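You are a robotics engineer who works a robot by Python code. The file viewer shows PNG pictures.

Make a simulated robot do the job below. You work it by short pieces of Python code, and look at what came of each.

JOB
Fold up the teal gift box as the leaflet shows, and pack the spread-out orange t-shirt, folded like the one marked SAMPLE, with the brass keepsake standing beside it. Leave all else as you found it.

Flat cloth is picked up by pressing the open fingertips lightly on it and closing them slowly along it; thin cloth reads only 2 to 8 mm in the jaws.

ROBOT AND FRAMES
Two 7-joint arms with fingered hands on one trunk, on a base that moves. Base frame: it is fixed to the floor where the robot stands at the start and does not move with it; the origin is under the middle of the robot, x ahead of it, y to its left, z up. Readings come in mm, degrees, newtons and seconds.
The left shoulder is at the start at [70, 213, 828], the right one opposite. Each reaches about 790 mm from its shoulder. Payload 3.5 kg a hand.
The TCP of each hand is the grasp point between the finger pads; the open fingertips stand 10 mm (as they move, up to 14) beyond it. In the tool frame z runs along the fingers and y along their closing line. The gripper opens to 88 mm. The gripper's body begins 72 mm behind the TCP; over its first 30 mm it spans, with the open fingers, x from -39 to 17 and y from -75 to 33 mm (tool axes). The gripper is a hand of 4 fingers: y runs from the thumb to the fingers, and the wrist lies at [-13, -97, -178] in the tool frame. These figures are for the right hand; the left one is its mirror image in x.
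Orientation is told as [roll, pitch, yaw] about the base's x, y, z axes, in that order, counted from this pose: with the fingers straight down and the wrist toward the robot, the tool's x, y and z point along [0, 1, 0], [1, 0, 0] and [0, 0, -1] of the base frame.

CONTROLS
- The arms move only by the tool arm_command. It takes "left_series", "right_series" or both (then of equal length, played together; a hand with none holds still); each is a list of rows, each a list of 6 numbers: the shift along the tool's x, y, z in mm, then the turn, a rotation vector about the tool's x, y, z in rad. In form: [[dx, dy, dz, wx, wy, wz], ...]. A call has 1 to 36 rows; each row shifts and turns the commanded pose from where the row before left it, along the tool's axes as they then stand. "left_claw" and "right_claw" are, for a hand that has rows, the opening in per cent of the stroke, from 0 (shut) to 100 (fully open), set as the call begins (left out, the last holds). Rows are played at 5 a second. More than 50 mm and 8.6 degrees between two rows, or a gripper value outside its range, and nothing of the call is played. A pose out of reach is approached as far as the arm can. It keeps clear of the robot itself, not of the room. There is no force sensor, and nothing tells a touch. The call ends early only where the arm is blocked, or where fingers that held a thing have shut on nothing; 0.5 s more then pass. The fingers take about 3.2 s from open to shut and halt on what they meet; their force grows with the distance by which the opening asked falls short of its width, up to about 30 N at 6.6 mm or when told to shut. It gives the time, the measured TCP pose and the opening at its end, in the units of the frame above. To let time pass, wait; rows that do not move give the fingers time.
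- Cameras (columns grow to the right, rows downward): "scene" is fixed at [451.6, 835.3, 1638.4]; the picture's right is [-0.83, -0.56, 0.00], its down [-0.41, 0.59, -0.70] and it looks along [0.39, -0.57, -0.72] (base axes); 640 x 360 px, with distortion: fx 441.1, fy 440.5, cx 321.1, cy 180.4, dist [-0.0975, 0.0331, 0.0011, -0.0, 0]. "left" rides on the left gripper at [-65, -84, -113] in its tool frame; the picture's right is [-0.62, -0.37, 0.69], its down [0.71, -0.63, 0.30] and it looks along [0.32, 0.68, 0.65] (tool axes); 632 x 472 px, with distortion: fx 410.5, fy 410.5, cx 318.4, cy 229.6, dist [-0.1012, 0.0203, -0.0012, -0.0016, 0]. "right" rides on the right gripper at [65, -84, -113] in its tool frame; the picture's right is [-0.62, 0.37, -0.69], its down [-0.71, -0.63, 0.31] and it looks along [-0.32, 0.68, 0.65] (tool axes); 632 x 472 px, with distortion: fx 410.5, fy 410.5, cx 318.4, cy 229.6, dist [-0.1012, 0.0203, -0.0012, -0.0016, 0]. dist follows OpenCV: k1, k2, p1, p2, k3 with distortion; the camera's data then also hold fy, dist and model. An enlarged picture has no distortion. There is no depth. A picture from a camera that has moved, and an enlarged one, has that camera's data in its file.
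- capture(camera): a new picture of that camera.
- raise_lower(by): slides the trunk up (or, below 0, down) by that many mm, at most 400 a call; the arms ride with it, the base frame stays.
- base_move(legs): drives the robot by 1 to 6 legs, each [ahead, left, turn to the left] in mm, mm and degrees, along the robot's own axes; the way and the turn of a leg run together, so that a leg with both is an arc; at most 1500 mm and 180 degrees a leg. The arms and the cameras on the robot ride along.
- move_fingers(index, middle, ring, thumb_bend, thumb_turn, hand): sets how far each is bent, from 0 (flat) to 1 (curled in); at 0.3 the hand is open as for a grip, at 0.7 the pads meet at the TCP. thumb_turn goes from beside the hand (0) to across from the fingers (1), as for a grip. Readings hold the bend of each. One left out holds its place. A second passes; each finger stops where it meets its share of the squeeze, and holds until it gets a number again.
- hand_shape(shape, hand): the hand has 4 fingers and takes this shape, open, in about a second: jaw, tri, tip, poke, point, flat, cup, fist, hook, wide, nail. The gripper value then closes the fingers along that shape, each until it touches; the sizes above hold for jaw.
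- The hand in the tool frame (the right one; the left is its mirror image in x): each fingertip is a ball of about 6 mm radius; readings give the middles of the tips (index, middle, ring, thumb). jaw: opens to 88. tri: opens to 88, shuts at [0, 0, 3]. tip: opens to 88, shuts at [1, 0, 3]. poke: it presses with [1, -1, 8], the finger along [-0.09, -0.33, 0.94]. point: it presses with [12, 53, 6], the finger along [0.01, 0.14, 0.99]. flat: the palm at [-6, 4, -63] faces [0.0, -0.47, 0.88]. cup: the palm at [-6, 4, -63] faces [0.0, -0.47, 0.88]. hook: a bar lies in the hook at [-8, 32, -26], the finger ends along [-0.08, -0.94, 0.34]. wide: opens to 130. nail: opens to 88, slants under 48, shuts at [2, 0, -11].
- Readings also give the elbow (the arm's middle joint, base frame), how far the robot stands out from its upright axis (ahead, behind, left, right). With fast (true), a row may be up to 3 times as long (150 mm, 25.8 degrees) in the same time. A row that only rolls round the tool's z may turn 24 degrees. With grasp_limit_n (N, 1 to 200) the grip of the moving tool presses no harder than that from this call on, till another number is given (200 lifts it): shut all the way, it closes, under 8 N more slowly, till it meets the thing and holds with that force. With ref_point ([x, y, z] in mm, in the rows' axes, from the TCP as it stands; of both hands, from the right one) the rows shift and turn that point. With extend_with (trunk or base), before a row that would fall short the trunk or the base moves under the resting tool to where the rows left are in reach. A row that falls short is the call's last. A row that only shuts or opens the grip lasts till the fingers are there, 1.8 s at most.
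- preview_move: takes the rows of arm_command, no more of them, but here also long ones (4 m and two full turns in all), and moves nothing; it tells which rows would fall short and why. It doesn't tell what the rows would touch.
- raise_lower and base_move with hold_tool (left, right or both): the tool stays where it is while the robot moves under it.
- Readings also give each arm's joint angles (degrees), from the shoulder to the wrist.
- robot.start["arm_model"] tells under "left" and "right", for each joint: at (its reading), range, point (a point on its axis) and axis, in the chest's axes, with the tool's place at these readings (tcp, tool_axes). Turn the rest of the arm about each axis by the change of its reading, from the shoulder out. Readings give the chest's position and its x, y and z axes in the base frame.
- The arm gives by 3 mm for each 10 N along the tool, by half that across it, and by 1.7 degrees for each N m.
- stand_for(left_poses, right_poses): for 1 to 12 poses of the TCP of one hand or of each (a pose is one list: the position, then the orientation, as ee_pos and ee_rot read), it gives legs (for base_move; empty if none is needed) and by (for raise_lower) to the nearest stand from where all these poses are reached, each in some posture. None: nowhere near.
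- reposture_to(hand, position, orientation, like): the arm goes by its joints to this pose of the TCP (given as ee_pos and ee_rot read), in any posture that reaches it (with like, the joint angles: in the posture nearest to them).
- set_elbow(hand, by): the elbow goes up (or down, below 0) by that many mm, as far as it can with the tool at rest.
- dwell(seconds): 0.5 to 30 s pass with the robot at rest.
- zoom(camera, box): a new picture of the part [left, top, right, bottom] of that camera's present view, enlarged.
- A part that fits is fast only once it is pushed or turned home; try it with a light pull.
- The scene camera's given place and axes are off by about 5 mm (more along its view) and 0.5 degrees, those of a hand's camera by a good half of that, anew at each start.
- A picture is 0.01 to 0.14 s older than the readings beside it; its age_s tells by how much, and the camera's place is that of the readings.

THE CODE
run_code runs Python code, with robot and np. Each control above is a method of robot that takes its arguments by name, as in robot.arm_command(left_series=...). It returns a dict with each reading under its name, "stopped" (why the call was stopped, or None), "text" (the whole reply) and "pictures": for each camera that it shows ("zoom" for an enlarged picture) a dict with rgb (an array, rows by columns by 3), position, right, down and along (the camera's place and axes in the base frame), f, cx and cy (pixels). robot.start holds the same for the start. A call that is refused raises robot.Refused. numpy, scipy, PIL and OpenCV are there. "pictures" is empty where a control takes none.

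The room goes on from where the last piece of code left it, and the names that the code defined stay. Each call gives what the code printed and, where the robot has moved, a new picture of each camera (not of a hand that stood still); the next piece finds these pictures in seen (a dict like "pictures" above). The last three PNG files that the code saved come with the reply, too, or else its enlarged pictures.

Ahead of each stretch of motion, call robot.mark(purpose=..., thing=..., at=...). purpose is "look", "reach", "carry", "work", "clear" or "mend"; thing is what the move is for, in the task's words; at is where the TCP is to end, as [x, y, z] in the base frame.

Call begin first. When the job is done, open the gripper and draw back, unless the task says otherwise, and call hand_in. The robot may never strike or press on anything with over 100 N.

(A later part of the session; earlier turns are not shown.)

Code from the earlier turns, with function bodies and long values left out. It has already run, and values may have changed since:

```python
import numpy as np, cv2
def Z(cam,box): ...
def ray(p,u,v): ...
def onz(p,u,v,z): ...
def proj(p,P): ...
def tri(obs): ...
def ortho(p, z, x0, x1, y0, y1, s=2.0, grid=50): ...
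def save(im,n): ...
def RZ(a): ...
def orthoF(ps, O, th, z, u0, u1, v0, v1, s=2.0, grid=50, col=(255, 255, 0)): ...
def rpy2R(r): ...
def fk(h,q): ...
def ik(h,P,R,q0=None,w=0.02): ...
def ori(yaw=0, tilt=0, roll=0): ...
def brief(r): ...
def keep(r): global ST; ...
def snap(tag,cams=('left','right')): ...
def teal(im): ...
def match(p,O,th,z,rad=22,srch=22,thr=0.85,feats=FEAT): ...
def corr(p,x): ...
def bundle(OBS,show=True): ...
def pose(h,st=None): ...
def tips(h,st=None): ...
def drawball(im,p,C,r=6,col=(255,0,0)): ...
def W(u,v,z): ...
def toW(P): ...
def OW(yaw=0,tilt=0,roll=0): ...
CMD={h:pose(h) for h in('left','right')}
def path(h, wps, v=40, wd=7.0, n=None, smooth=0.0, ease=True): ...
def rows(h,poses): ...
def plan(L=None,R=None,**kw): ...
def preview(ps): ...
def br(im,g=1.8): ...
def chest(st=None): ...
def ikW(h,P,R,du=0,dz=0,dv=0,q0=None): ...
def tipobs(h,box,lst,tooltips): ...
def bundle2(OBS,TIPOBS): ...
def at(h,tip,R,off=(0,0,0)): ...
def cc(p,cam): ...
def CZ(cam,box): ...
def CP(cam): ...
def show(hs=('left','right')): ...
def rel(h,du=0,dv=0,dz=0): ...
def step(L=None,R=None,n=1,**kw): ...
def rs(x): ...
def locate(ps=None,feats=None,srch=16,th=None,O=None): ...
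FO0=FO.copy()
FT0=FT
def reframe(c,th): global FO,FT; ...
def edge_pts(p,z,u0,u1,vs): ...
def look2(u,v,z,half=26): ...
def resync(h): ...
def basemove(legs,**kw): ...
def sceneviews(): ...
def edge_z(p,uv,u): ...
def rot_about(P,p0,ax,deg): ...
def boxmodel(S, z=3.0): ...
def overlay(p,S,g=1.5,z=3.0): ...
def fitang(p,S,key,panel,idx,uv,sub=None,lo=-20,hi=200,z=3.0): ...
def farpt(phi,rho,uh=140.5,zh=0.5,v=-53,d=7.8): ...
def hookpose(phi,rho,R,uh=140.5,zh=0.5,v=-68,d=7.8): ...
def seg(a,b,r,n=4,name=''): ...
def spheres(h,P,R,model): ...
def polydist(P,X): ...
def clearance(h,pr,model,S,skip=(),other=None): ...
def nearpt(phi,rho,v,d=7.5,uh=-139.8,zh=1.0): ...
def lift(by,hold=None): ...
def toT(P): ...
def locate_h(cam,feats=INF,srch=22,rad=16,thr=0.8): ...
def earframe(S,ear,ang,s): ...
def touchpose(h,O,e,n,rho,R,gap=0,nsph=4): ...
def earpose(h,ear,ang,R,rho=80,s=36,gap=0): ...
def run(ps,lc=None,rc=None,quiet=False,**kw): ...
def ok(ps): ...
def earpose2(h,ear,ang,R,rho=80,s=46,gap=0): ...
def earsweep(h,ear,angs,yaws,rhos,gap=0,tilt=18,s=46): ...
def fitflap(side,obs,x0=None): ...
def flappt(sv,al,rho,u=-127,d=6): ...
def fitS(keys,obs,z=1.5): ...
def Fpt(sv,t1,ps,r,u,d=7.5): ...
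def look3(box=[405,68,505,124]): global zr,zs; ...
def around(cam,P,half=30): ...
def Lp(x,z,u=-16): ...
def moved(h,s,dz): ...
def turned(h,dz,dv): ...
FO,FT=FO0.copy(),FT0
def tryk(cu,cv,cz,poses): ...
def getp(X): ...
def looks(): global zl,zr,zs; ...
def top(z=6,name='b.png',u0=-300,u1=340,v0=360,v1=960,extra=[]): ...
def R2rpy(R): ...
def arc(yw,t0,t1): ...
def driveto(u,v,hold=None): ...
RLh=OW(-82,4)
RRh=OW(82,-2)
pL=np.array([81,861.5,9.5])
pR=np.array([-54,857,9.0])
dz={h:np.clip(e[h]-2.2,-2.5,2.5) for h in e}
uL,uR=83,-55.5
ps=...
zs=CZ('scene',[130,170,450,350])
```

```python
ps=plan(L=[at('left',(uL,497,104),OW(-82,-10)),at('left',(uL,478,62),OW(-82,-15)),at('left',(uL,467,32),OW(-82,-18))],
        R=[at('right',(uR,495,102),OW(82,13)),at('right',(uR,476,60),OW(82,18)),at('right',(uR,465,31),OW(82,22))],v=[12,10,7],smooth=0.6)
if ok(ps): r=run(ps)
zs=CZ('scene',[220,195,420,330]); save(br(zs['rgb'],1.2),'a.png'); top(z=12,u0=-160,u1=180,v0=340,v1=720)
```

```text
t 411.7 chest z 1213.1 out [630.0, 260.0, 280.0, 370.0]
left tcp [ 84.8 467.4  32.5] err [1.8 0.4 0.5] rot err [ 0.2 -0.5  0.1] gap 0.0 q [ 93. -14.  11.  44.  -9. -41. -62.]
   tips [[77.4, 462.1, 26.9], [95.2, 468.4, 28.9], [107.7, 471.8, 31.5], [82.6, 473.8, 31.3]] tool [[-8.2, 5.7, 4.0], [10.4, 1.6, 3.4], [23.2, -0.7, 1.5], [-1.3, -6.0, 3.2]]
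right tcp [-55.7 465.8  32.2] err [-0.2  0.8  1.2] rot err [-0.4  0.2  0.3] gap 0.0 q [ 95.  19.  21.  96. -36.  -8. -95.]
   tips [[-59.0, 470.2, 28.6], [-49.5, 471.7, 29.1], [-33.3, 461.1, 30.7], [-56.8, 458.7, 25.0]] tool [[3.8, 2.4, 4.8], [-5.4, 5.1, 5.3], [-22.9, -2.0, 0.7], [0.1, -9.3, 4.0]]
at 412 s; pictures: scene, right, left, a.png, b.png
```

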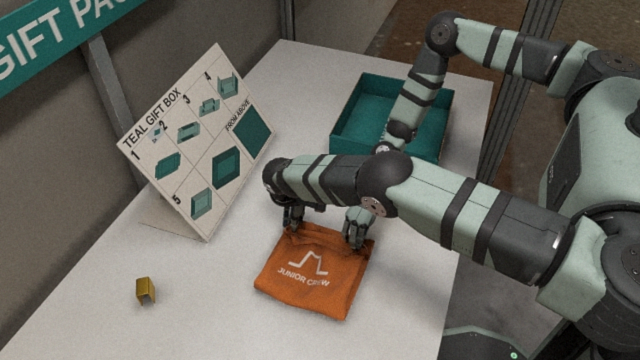

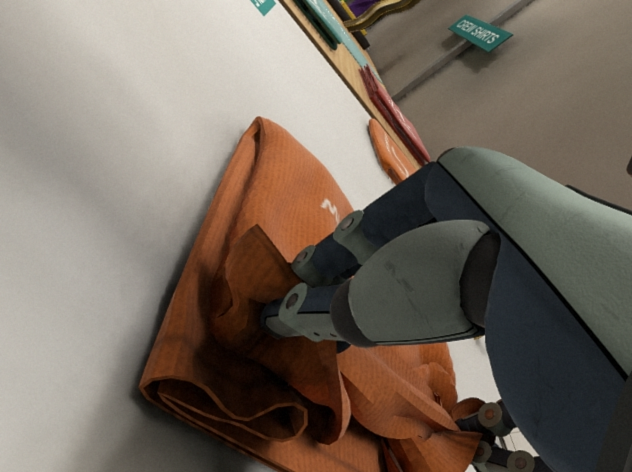

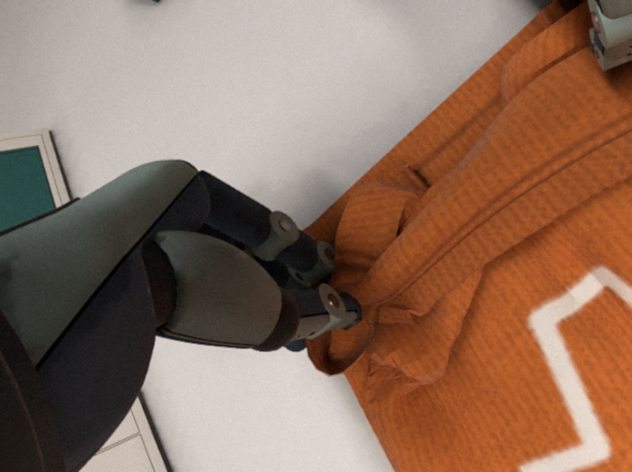

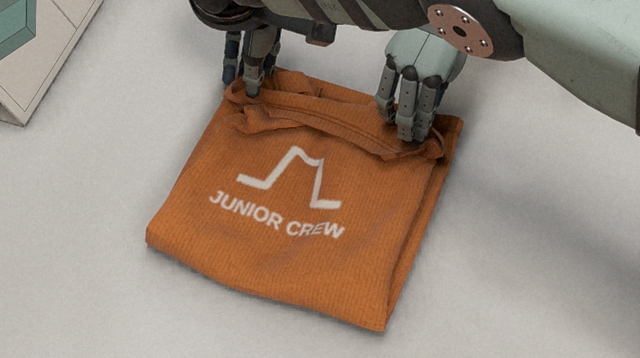

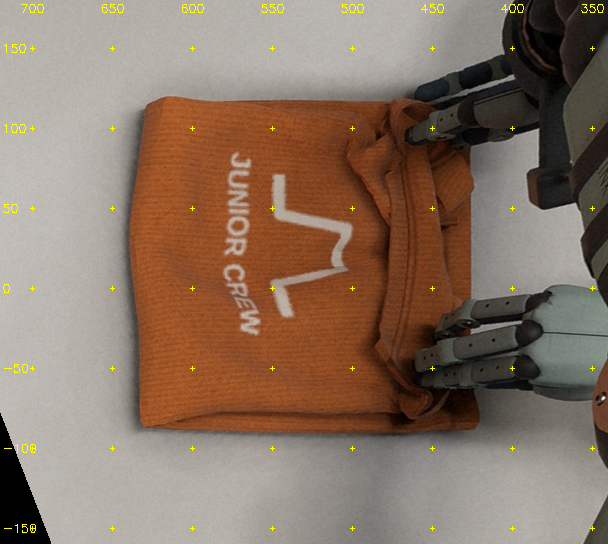

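```python
ps=plan(L=[at('left',(uL+2,448,31),OW(-82,-18))],R=[at('right',(uR-3,448,30),OW(82,22))],v=5)
if ok(ps): r=run(ps)
zs=CZ('scene',[260,200,400,280]); save(br(zs['rgb'],1.3),'a.png'); top(z=12,u0=-160,u1=180,v0=340,v1=720)
save(br(CZ('right',[130,230,500,472])['rgb'],1.6),'c.png')
```

```text
t 413.2 chest z 1213.1 out [640.0, 260.0, 280.0, 380.0]
left tcp [ 87.6 448.   30.4] err [ 2.6  0.  -0.6] rot err [ 0.3 -0.4  0.1] gap 0.0 q [ 89. -17.  11.  36.  -8. -44. -61.]
   tips [[80.1, 442.8, 24.8], [98.0, 449.0, 26.8], [110.4, 452.4, 29.4], [85.3, 454.5, 29.3]] tool [[-8.2, 5.7, 4.0], [10.4, 1.6, 3.4], [23.2, -0.7, 1.5], [-1.3, -6.0, 3.2]]
right tcp [-58.7 448.7  31.1] err [-0.2  0.7  1.1] rot err [-0.4  0.2  0.3] gap 0.0 q [ 96.  21.  19.  96. -37.  -9. -96.]
   tips [[-62.0, 453.2, 27.5], [-52.5, 454.6, 28.0], [-36.3, 444.1, 29.6], [-59.8, 441.6, 23.9]] tool [[3.8, 2.4, 4.8], [-5.4, 5.1, 5.3], [-22.9, -2.0, 0.7], [0.1, -9.3, 4.0]]
at 413 s; pictures: scene, right, left, a.png, b.png, c.png
```

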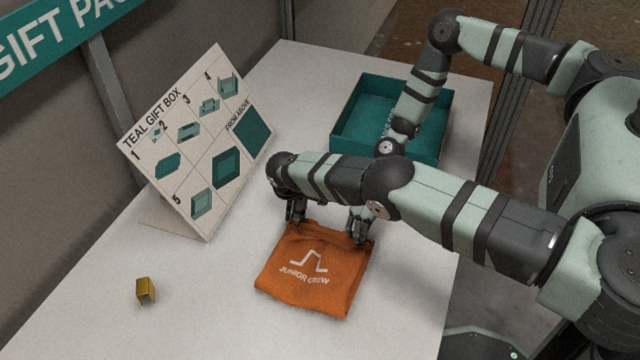

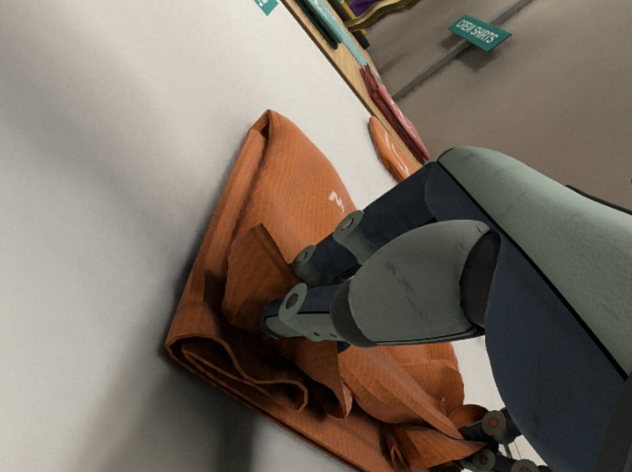

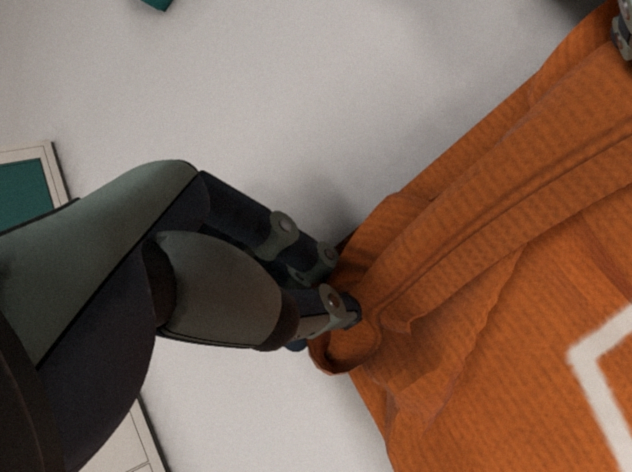

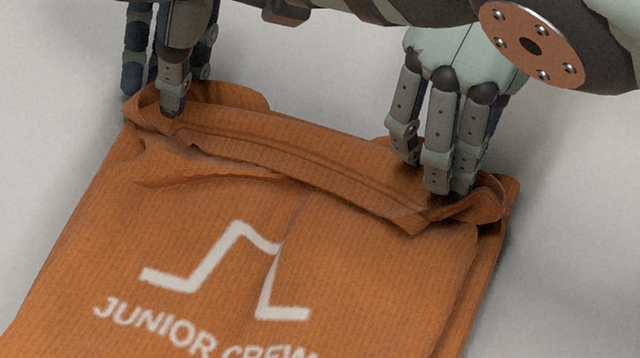

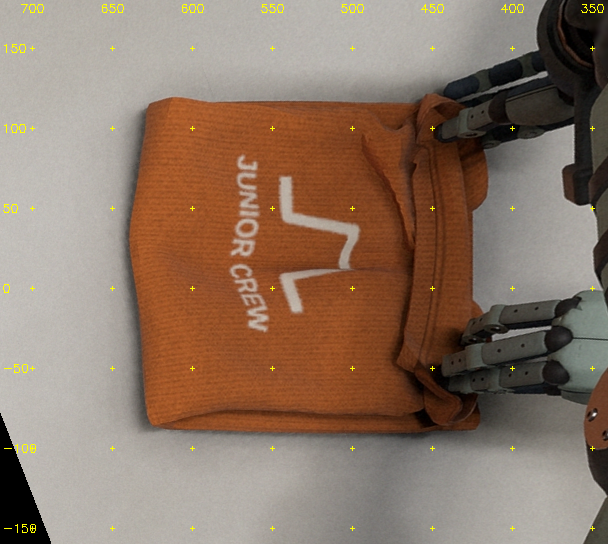

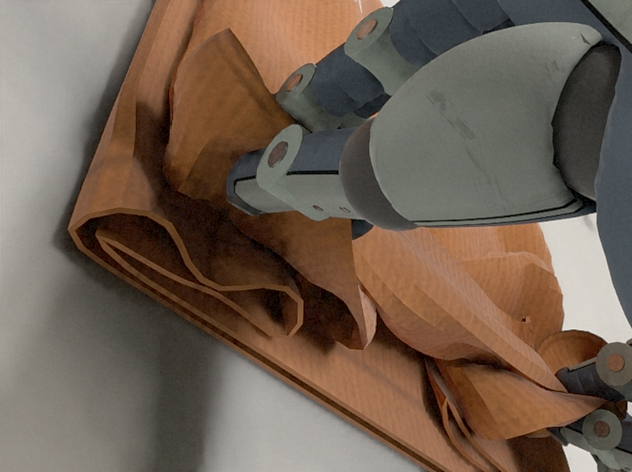

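```python
ps=plan(L=[at('left',(uL+3,451,31),OW(-82,-18))],R=[at('right',(uR-12,451,30),OW(82,22))],v=4)
r=run(ps,quiet=True)
ps={h:[CMD[h]]*4 for h in CMD}; r=run(ps,lc=30,rc=30)
zs=CZ('scene',[260,200,400,280]); save(br(zs['rgb'],1.3),'a.png'); top(z=18,u0=-160,u1=180,v0=340,v1=720)
save(br(CZ('right',[130,200,500,472])['rgb'],1.6),'c.png')
```

```text
t 416.6 chest z 1213.1 out [640.0, 260.0, 280.0, 380.0]
left tcp [ 87.6 452.7  30.7] err [ 1.6  1.7 -0.3] rot err [ 0.3 -0.4  0.1] gap 28.5 q [ 90. -16.  11.  38.  -8. -43. -61.]
   tips [[85.5, 434.1, 21.5], [99.3, 436.3, 22.1], [113.1, 437.5, 24.4], [84.2, 472.4, 35.6]] tool [[-4.8, 20.1, 3.1], [9.2, 19.7, 2.7], [23.1, 19.8, 0.3], [-0.5, -20.5, 1.6]]
right tcp [-67.8 451.7  31.3] err [-0.3  0.7  1.3] rot err [-0.4  0.3  0.4] gap 27.2 q [ 96.  21.  19.  98. -37.  -7. -97.]
   tips [[-69.5, 471.0, 35.7], [-56.0, 469.4, 35.1], [-42.0, 466.4, 37.9], [-70.7, 434.0, 21.8]] tool [[4.3, 19.2, 2.9], [-9.3, 19.2, 3.4], [-23.6, 19.2, 0.4], [0.5, -20.1, 2.2]]
at 417 s; pictures: scene, right, left, a.png, b.png, c.png
```

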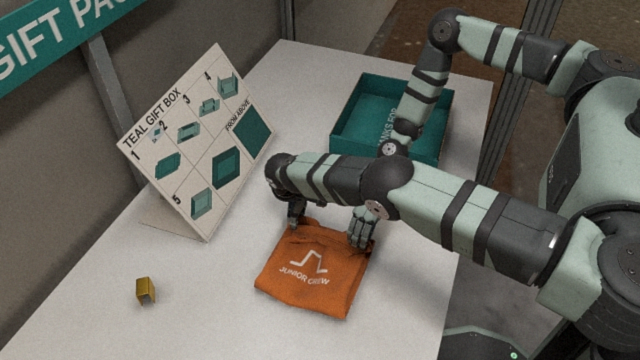

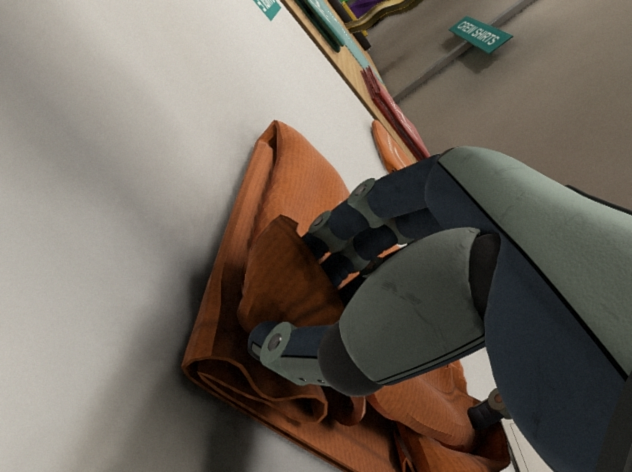

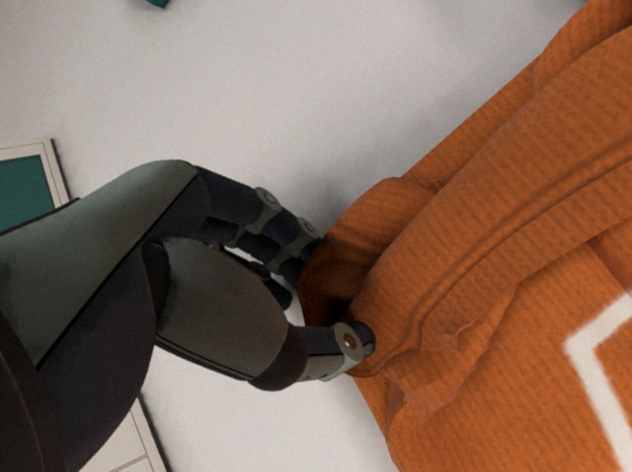

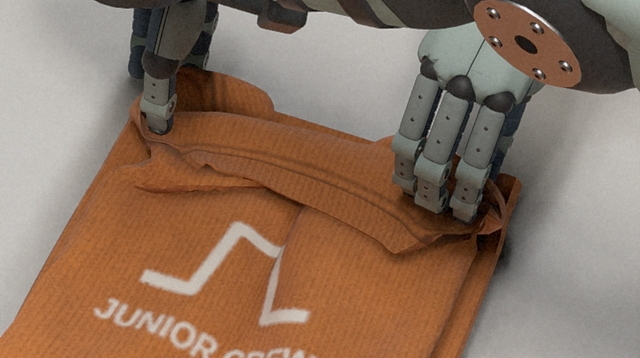

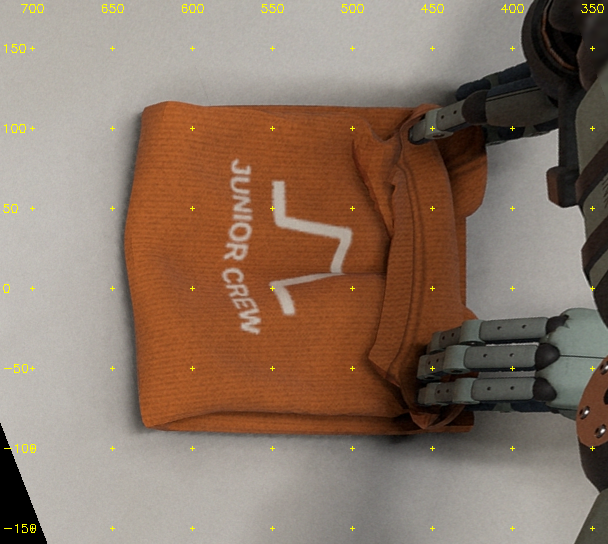

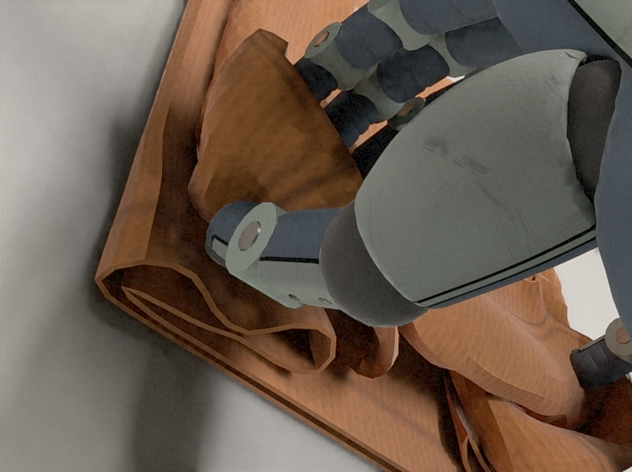

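```python
robot.mark(purpose='work',thing='collar of the orange t-shirt',at=W(82,470,24).tolist())
RLb=OW(-86,6); RRb=OW(86,-4)
ps=plan(L=[at('left',(86,448,52),OW(-83,-12)),at('left',(84,462,66),OW(-84,-4))],R=[at('right',(-66,446,52),OW(83,15)),at('right',(-63,460,66),OW(84,6))],v=11,smooth=0.6)
if ok(ps):
    r=run(ps,quiet=True)
    ps=plan(L=[at('left',(78,505,62),RLb),at('left',(76,516,46),RLb)],R=[at('right',(-57,505,62),RRb),at('right',(-55,516,46),RRb)],v=11,smooth=0.6)
    r=run(ps,lc=8,rc=8,grasp_limit_n=17)
zs=CZ('scene',[260,200,400,280]); save(br(zs['rgb'],1.3),'a.png'); top(z=18,u0=-160,u1=180,v0=340,v1=720)
save(np.hstack([br(CP('left')['rgb'],1.4),br(CP('right')['rgb'],1.4)]),'c.png')
```

```text
t 421.5 chest z 1213.6 out [620.0, 260.0, 300.0, 270.0]
left tcp [ 77.6 517.4  45.9] err [ 1.6  1.4 -0.1] rot err [ 0.  -0.4  0.4] gap 7.0 q [ 93.   6.  16.  56. -32. -33. -73.]
   tips [[73.7, 507.3, 43.4], [87.0, 508.2, 43.8], [101.0, 509.1, 47.6], [76.0, 526.9, 43.2]] tool [[-4.7, 9.4, 3.5], [8.6, 9.6, 3.2], [22.7, 10.2, -0.5], [-0.9, -9.8, 1.7]]
right tcp [-55.4 518.   46.3] err [-0.4  2.   0.3] rot err [-0.3  0.   0. ] gap 6.4 q [109.  -4.  26.  95.  -9.  -7. -74.]
   tips [[-59.4, 528.5, 42.3], [-45.3, 526.6, 41.5], [-32.2, 526.4, 45.6], [-55.7, 507.1, 45.0]] tool [[4.7, 10.5, 3.2], [-9.5, 9.6, 4.1], [-22.6, 10.0, -0.1], [-0.4, -10.7, 2.1]]
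at 422 s; pictures: scene, right, left, a.png, b.png, c.png
```

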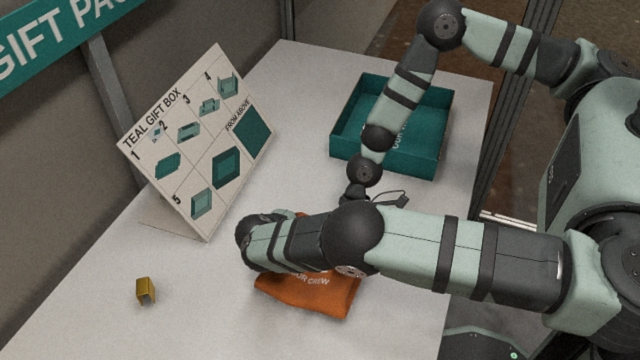

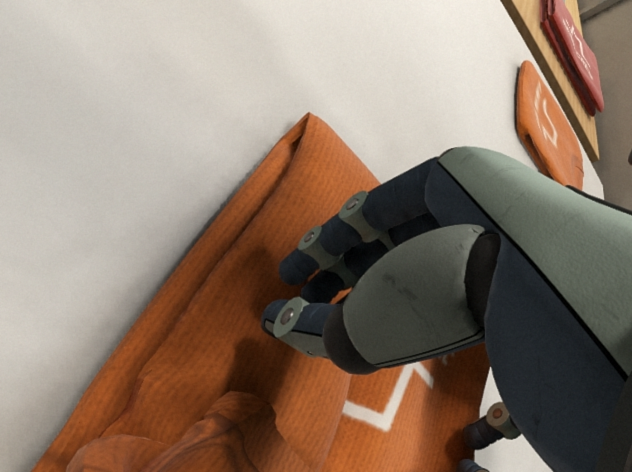

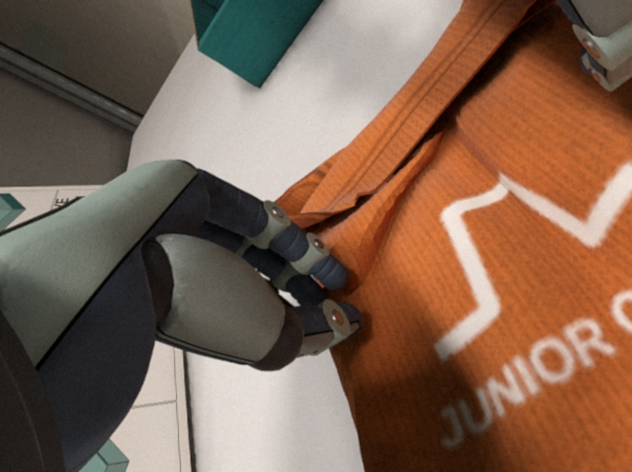

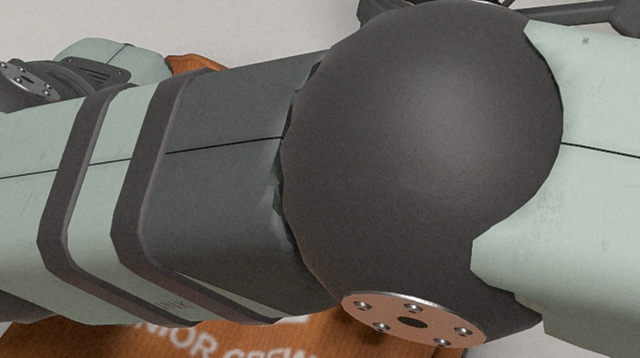

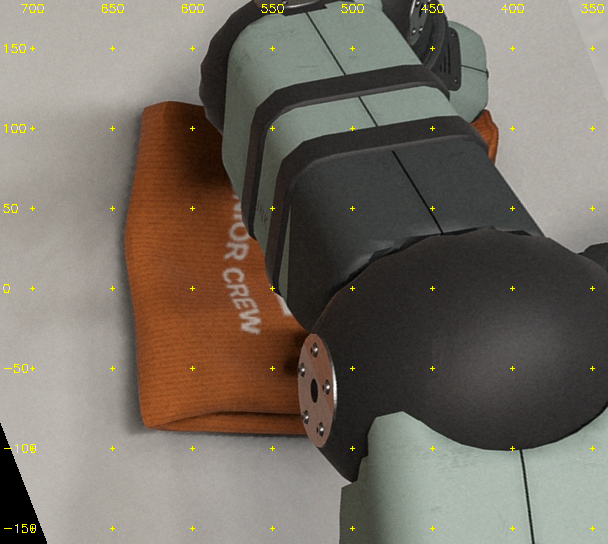

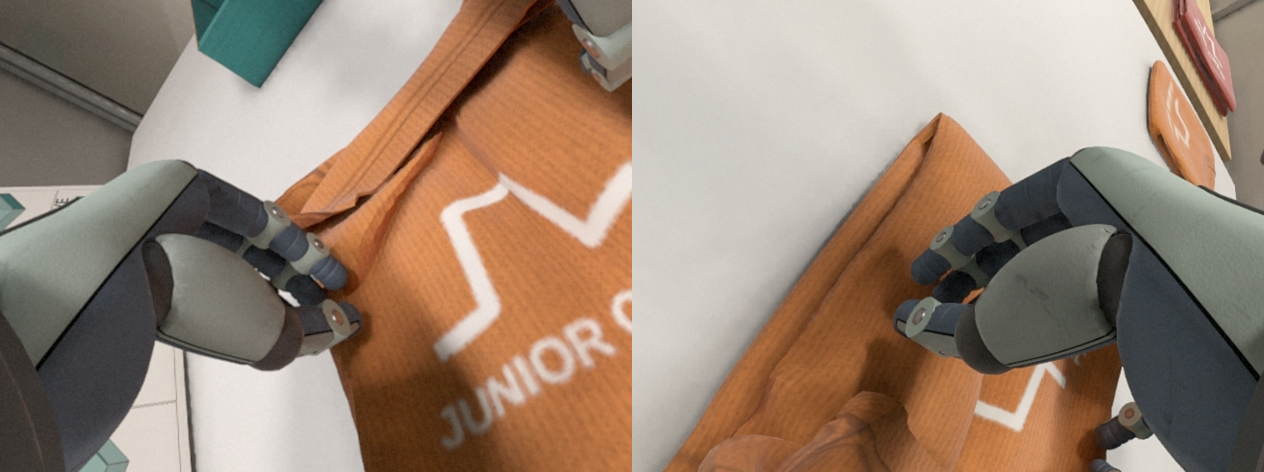

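```python
pL=np.array([76,519,21.]); pR=np.array([-55,515,19.])
ps=plan(L=[at('left',pL,RLb)],R=[at('right',pR,RRb)],v=4)
r=run(ps)
save(np.hstack([br(CP('left')['rgb'],1.4),br(CP('right')['rgb'],1.4)]),'c.png')
```

```text
t 423.8 chest z 1213.7 out [620.0, 260.0, 300.0, 270.0]
left tcp [ 77.2 519.9  22. ] err [1.2 0.9 1. ] rot err [-0.1 -0.4  0.4] gap 6.7 q [ 88.   6.  17.  51. -32. -34. -74.]
   tips [[73.2, 509.9, 19.5], [86.3, 512.0, 20.5], [100.6, 511.6, 23.8], [75.6, 529.4, 19.3]] tool [[-4.7, 9.4, 3.5], [8.5, 8.4, 2.5], [22.7, 10.2, -0.5], [-0.9, -9.8, 1.7]]
right tcp [-55.6 516.5  19.9] err [-0.6  1.5  0.9] rot err [-0.3 -0.1  0.1] gap 6.4 q [105.  -5.  24.  92. -10.  -6. -75.]
   tips [[-59.6, 527.0, 15.9], [-46.2, 525.4, 14.7], [-32.4, 524.9, 19.3], [-56.0, 505.7, 18.6]] tool [[4.7, 10.5, 3.2], [-8.8, 9.9, 4.5], [-22.6, 10.0, -0.1], [-0.4, -10.7, 2.1]]
at 424 s; pictures: scene, right, left, c.png
```

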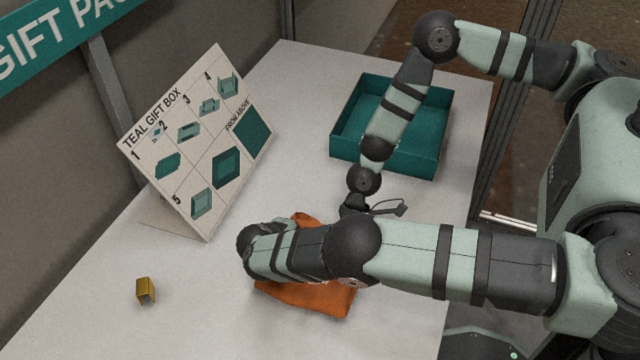

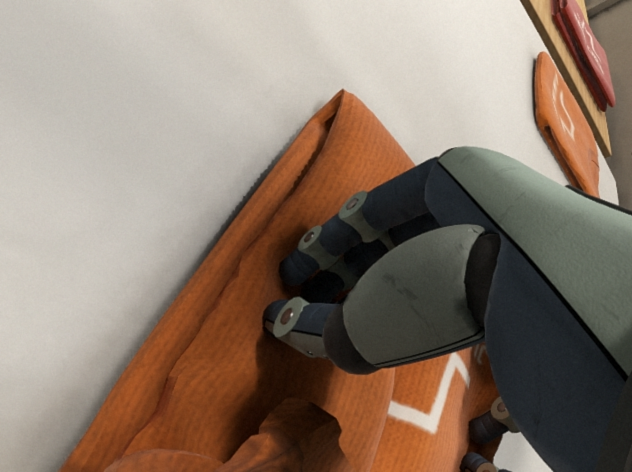

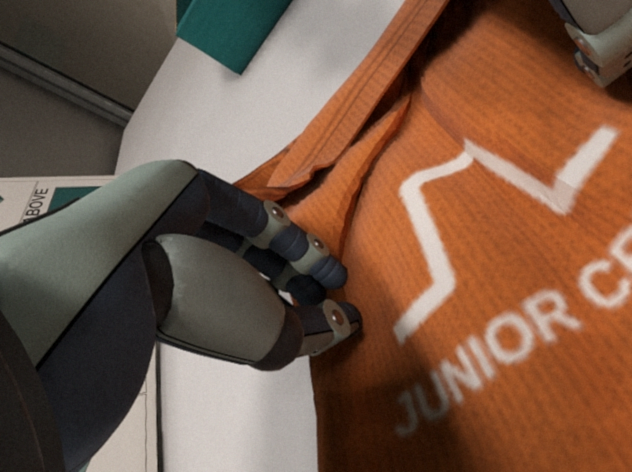

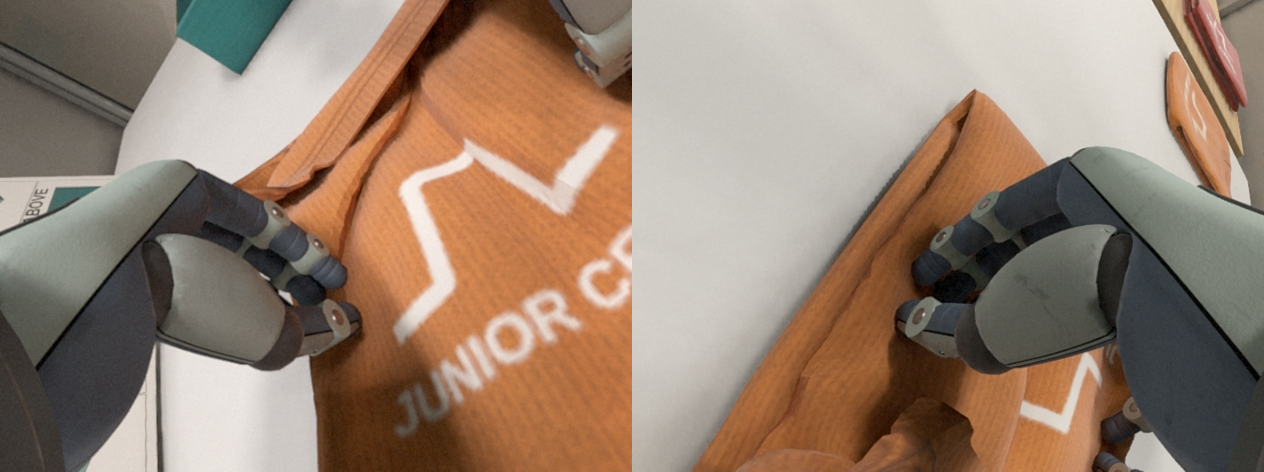

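```python
ps=plan(L=[at('left',pL+[2.8,-40,6.2],OW(-86,10))],R=[at('right',pR+[-2.8,-40,4.6],OW(86,-8))],n=15,ease=False)
if ok(ps): r=run(ps,lc=100,rc=100)
save(np.hstack([br(CP('left')['rgb'],1.4),br(CP('right')['rgb'],1.4)]),'c.png'); top(z=18,u0=-160,u1=180,v0=340,v1=720)
```

```text
t 427.3 chest z 1213.6 out [620.0, 260.0, 290.0, 270.0]
left tcp [ 81.  479.9  26.8] err [ 2.2  0.9 -0.4] rot err [ 0.1 -0.5  0.5] gap 86.7 q [ 86.   4.  21.  47. -32. -34. -72.]
   tips [[79.7, 431.3, 33.7], [93.2, 431.4, 33.0], [108.3, 432.5, 35.7], [77.6, 529.2, 16.8]] tool [[-5.1, 48.9, 1.5], [8.4, 49.7, 2.5], [23.5, 50.2, 0.0], [0.4, -50.4, 1.4]]
right tcp [-58.4 475.8  24.3] err [-0.6  0.8  0.7] rot err [-0.2  0.2  0.5] gap 81.0 q [108.  -3.  21.  96.  -9.  -7. -77.]
   tips [[-60.6, 524.8, 15.0], [-46.7, 524.2, 13.8], [-32.5, 523.6, 16.7], [-61.4, 425.7, 30.7]] tool [[5.1, 49.6, 2.3], [-8.8, 50.0, 3.4], [-23.0, 49.8, 0.4], [0.0, -50.6, 0.8]]
at 428 s; pictures: scene, right, left, c.png, b.png
```

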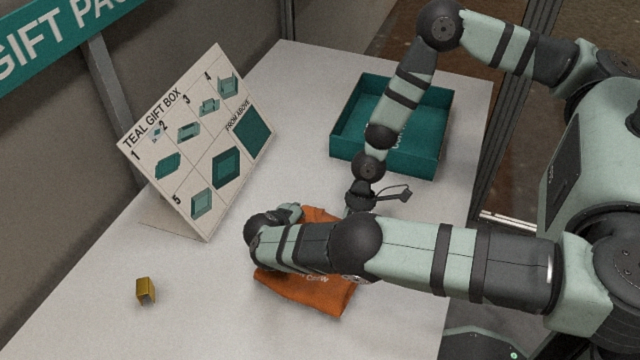

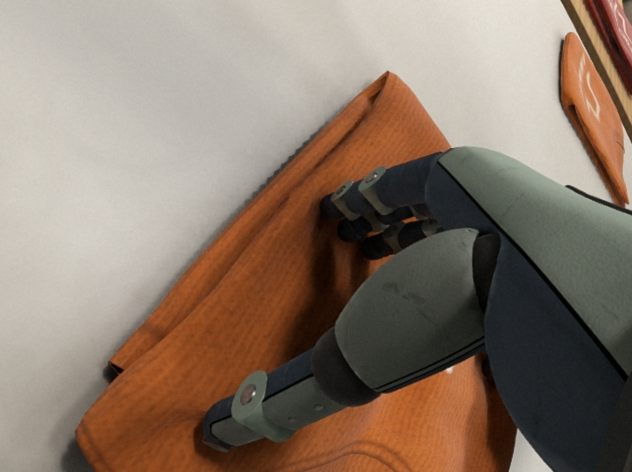

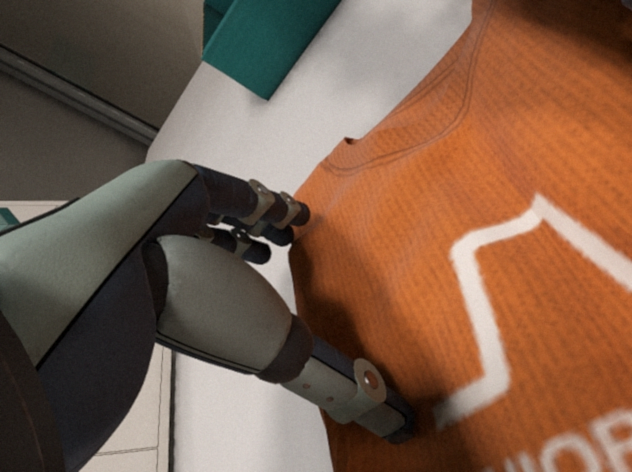

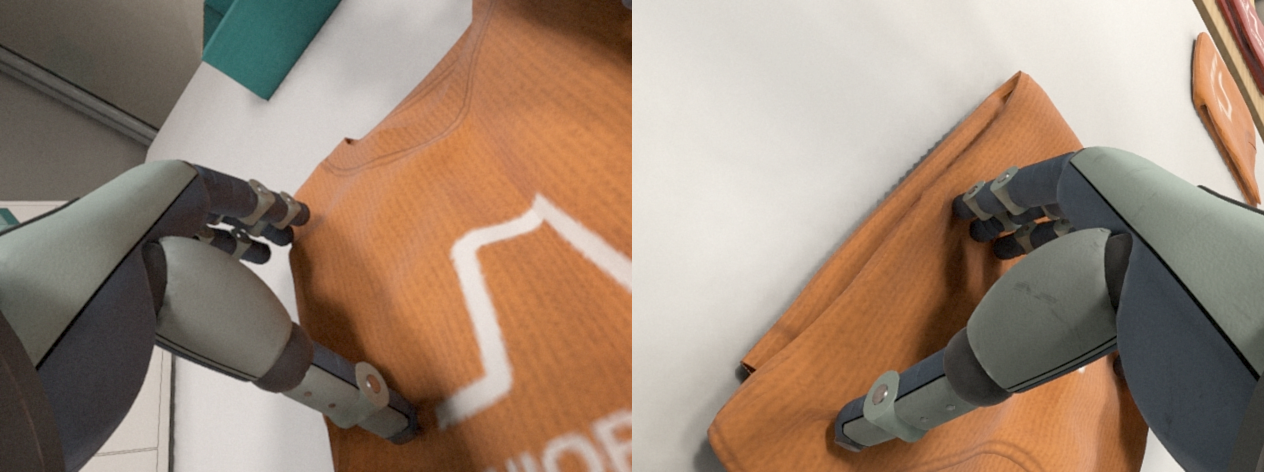

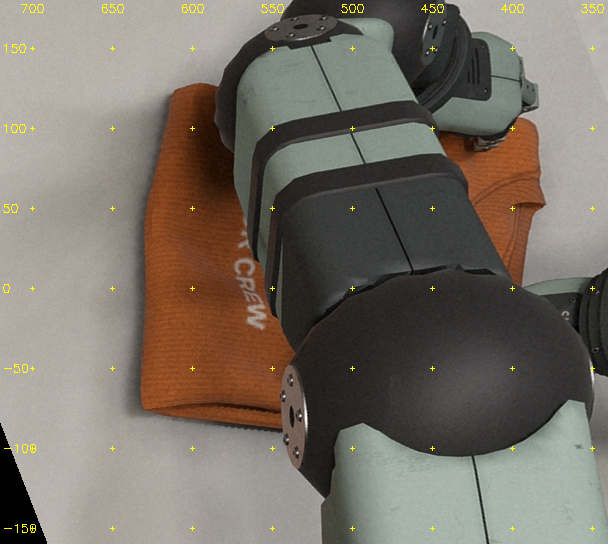

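```python
robot.mark(purpose='reach',thing='folded orange t-shirt',at=W(80,595,110).tolist())
ps=plan(L=[at('left',(80,480,62),OW(-86,6)),at('left',(82,540,100),OW(-86,2)),at('left',(85,600,110),OW(-86,2))],R=[at('right',(-58,476,60),OW(86,-4)),at('right',(-52,540,98),OW(86,0)),at('right',(-48,598,108),OW(86,0))],v=16,smooth=0.7)
if ok(ps): r=run(ps)
zl=CP('left'); zr=CP('right'); LV=[zl]+[CZ('left',[x,y,x+210,y+157]) for x in (210,420) for y in (0,157,314)]
save(orthoF(LV,FO0[:2],FT0,FO0[2]+16,-140,180,330,680,2.4,grid=20),'a.png'); save(orthoF([zr],FO0[:2],FT0,FO0[2]+10,-140,180,480,720,2.4,grid=20),'b.png')
top(z=16,u0=-160,u1=180,v0=340,v1=720,name='c.png')
```

```text
t 432.1 chest z 1213.4 out [630.0, 260.0, 340.0, 270.0]
left tcp [ 85.4 601.2 109.8] err [ 0.4  1.2 -0.2] rot err [-0.1 -0.2  0.5] gap 82.2 q [105.  13.  10.  63. -35. -40. -72.]
   tips [[84.1, 552.1, 110.1], [97.6, 552.3, 109.2], [112.7, 553.0, 111.7], [82.0, 650.8, 107.1]] tool [[-5.1, 48.9, 1.5], [8.4, 49.7, 2.5], [23.5, 50.2, 0.0], [0.5, -49.8, 0.9]]
right tcp [-49.  599.1 107.5] err [-1.   1.1 -0.5] rot err [-0.7  0.1  0.3] gap 81.0 q [115. -10.  33.  89.  -8. -12. -64.]
   tips [[-50.9, 648.9, 104.6], [-37.0, 648.4, 103.5], [-22.8, 647.4, 106.4], [-52.2, 548.6, 107.3]] tool [[5.1, 49.6, 2.3], [-8.8, 50.0, 3.4], [-23.0, 49.8, 0.4], [0.0, -50.6, 0.8]]
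at 434 s; pictures: scene, right, left, a.png, b.png, c.png
```

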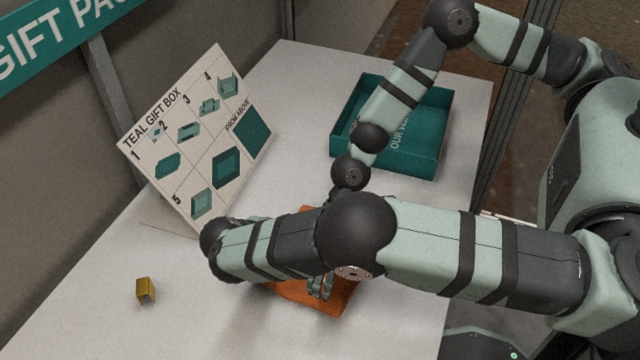

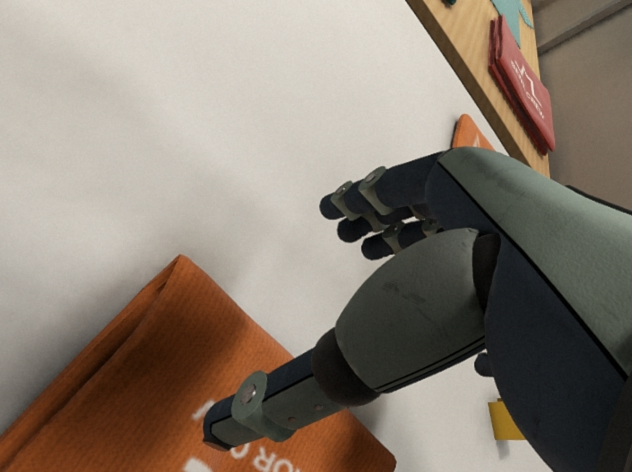

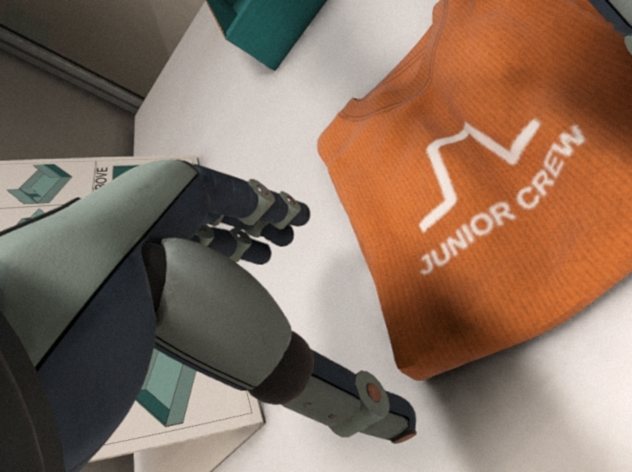

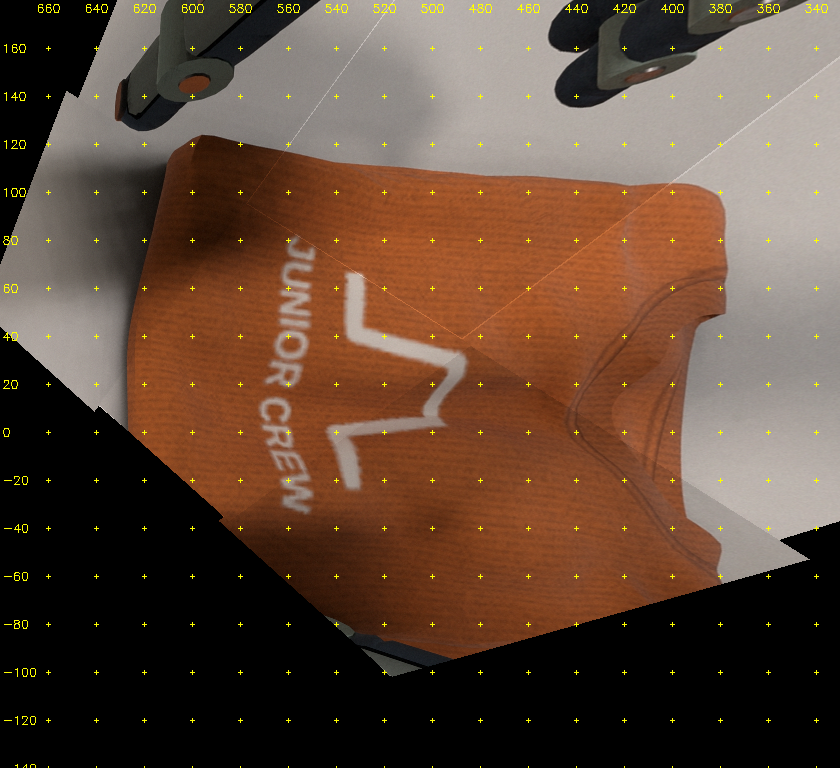

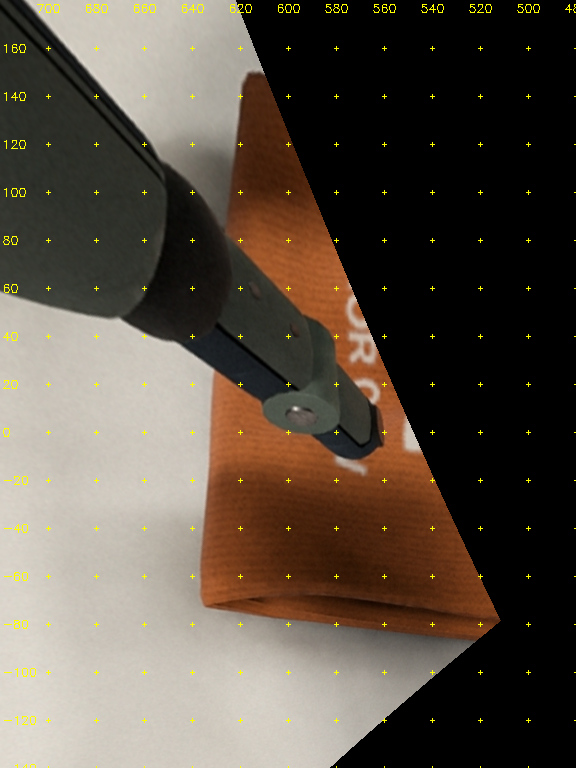

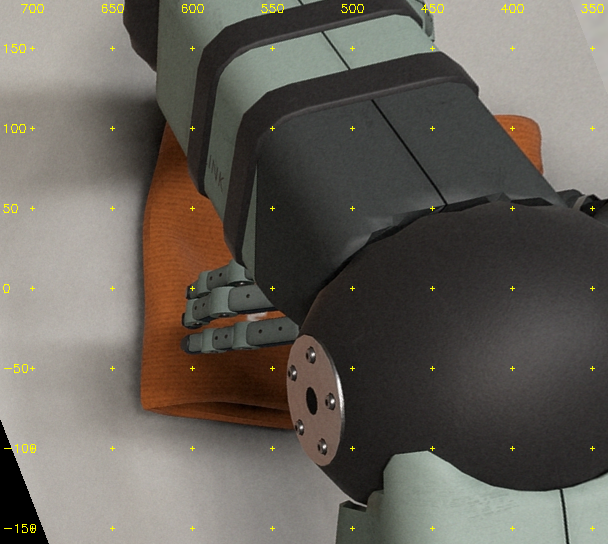

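```python
RLf=OW(-94,1); RRf=OW(84,1)
pL=np.array([83,576,20.]); pR=np.array([-43,592,17.5])
ps=plan(L=[at('left',pL+[0,3,35],RLf),at('left',pL+[0,0,12],RLf),at('left',pL,RLf)],R=[at('right',pR+[0,1,35],RRf),at('right',pR+[0,0,12],RRf),at('right',pR,RRf)],v=[9,8,4],smooth=0.4)
print(len(ps['left']))
if ok(ps): r=run(ps,lc=51,rc=51,grasp_limit_n=17)
save(np.hstack([br(around('left',W(*pL),50)['rgb'],1.5),br(around('right',W(*pR),50)['rgb'],1.5)]),'b.png')
```

```text
14
t 439.6 chest z 1213.0 out [640.0, 260.0, 310.0, 280.0]
left tcp [ 85.1 577.   20.3] err [2.1 1.  0.3] rot err [-0.1 -0.6  0.2] gap 44.8 q [ 85.   8.  15.  40. -35. -48. -78.]
   tips [[78.5, 549.3, 17.0], [92.4, 547.5, 17.5], [106.0, 546.4, 20.9], [87.1, 606.3, 17.1]] tool [[-4.7, 28.0, 3.8], [9.3, 28.9, 3.5], [23.0, 29.1, 0.2], [0.0, -29.4, 2.7]]
right tcp [-43.8 592.2  18.3] err [-0.8  0.2  0.8] rot err [-0.6  0.1  0.3] gap 44.5 q [100. -11.  28.  80.  -9.  -7. -69.]
   tips [[-46.2, 619.6, 15.4], [-33.2, 619.9, 15.6], [-17.8, 617.8, 18.4], [-47.2, 562.9, 14.8]] tool [[5.0, 27.0, 3.1], [-7.9, 28.6, 2.9], [-23.4, 28.0, 0.1], [0.5, -29.6, 3.3]]
at 440 s; pictures: scene, right, left, b.png
```

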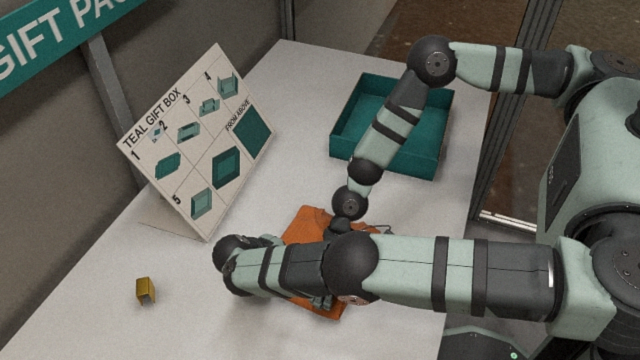

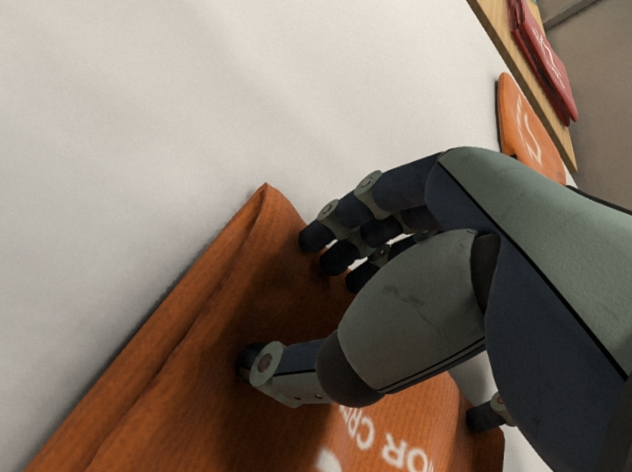

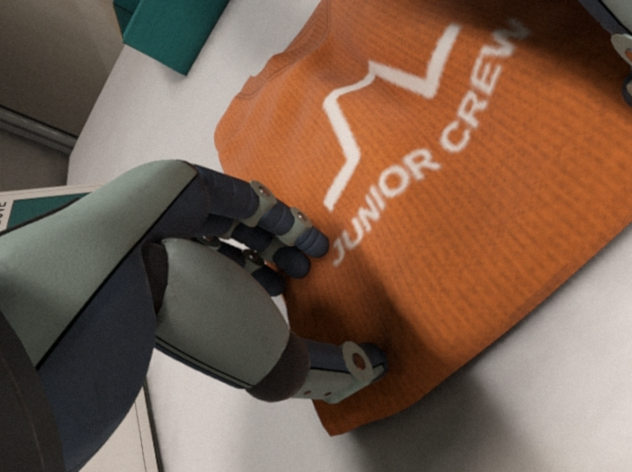

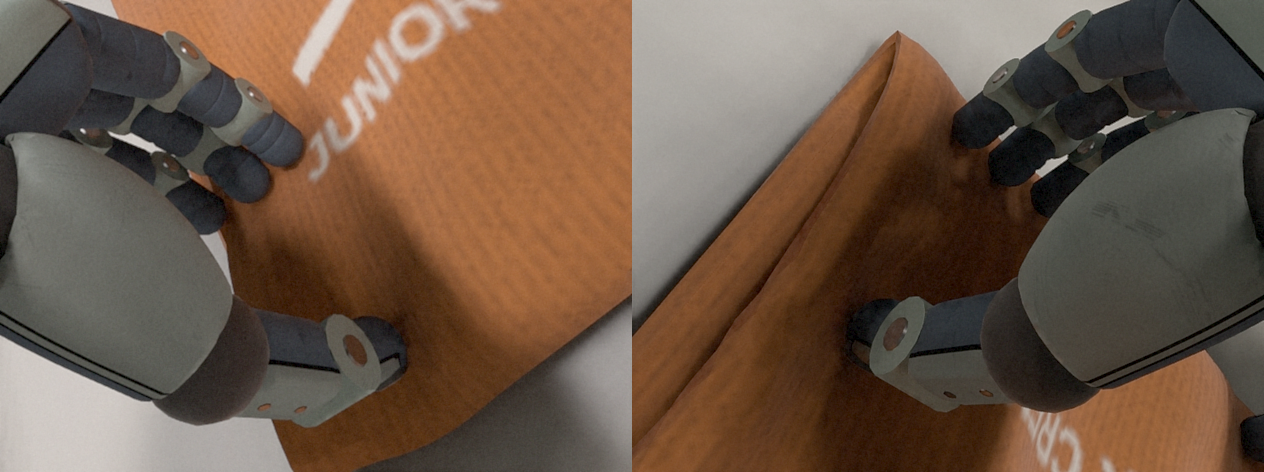

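```python
ps=plan(L=[at('left',pL+[0,0,-2.6],RLf)],R=[at('right',pR+[0,0,-2.0],RRf)],n=2); r=run(ps)
e={h:((pose(h)[0]-CMD[h][0])@RZ(FT))[2] for h in CMD}; dz={h:np.clip(e[h]-2.2,-2,1) for h in e}
robot.mark(purpose='reach',thing='folded orange t-shirt',at=W(83,564,19).tolist())
ps=plan(L=[at('left',pL+[-1,-12,-2.6+dz['left']],RLf)],R=[at('right',pR+[-1.3,-12,-2.0+dz['right']],RRf)],n=13,ease=False)
for h in ps: ps[h]+=[ps[h][-1]]*4
r=run(ps,lc=0,rc=0,grasp_limit_n=7.5)
save(np.hstack([br(around('left',W(*pL),55)['rgb'],1.5),br(around('right',W(*pR),55)['rgb'],1.5)]),'b.png')
```

```text
t 440.4 chest z 1213.1 out [640.0, 260.0, 310.0, 280.0]
left tcp [ 84.7 576.9  18. ] err [1.7 0.9 0.6] rot err [-0.1 -0.6  0.2] gap 44.8 q [ 84.   8.  16.  39. -34. -48. -78.]
   tips [[78.0, 549.5, 15.2], [91.7, 548.6, 16.1], [105.7, 546.3, 18.6], [86.7, 606.2, 14.8]] tool [[-4.9, 27.7, 3.3], [8.8, 27.7, 2.6], [23.0, 29.1, 0.2], [0.0, -29.4, 2.7]]
right tcp [-44.4 592.   16. ] err [-1.4 -0.   0.5] rot err [-0.6  0.1  0.3] gap 44.5 q [ 99. -11.  28.  80.  -9.  -7. -70.]
   tips [[-46.7, 619.3, 13.1], [-33.7, 619.7, 13.3], [-18.4, 617.5, 16.1], [-47.8, 562.6, 12.5]] tool [[5.0, 27.0, 3.1], [-7.9, 28.6, 2.9], [-23.4, 28.0, 0.1], [0.5, -29.6, 3.3]]
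t 446.1 chest z 1213.4 out [640.0, 260.0, 300.0, 270.0]
left tcp [ 84.  566.5  18.2] err [2.  2.5 2.4] rot err [ 0.1 -0.6  0.2] gap 1.0 q [ 84.   7.  16.  40. -34. -47. -77.]
   tips [[80.0, 562.4, 13.8], [93.3, 563.0, 14.1], [108.4, 565.6, 17.6], [84.9, 580.5, 14.3]] tool [[-3.8, 4.3, 4.5], [9.4, 2.8, 4.3], [24.4, -0.8, 0.9], [-0.1, -14.1, 3.7]]
right tcp [-45.1 581.6  17.3] err [-0.8  1.6  3.5] rot err [-0.5 -0.1  0.3] gap 2.9 q [100. -10.  28.  82. -10.  -6. -70.]
   tips [[-50.7, 586.1, 13.2], [-35.2, 584.6, 14.6], [-21.3, 580.4, 16.2], [-47.3, 567.4, 14.9]] tool [[6.0, 3.9, 4.1], [-9.5, 4.0, 2.8], [-23.8, 1.2, 1.2], [0.8, -14.3, 2.3]]
at 446 s; pictures: scene, right, left, b.png
```

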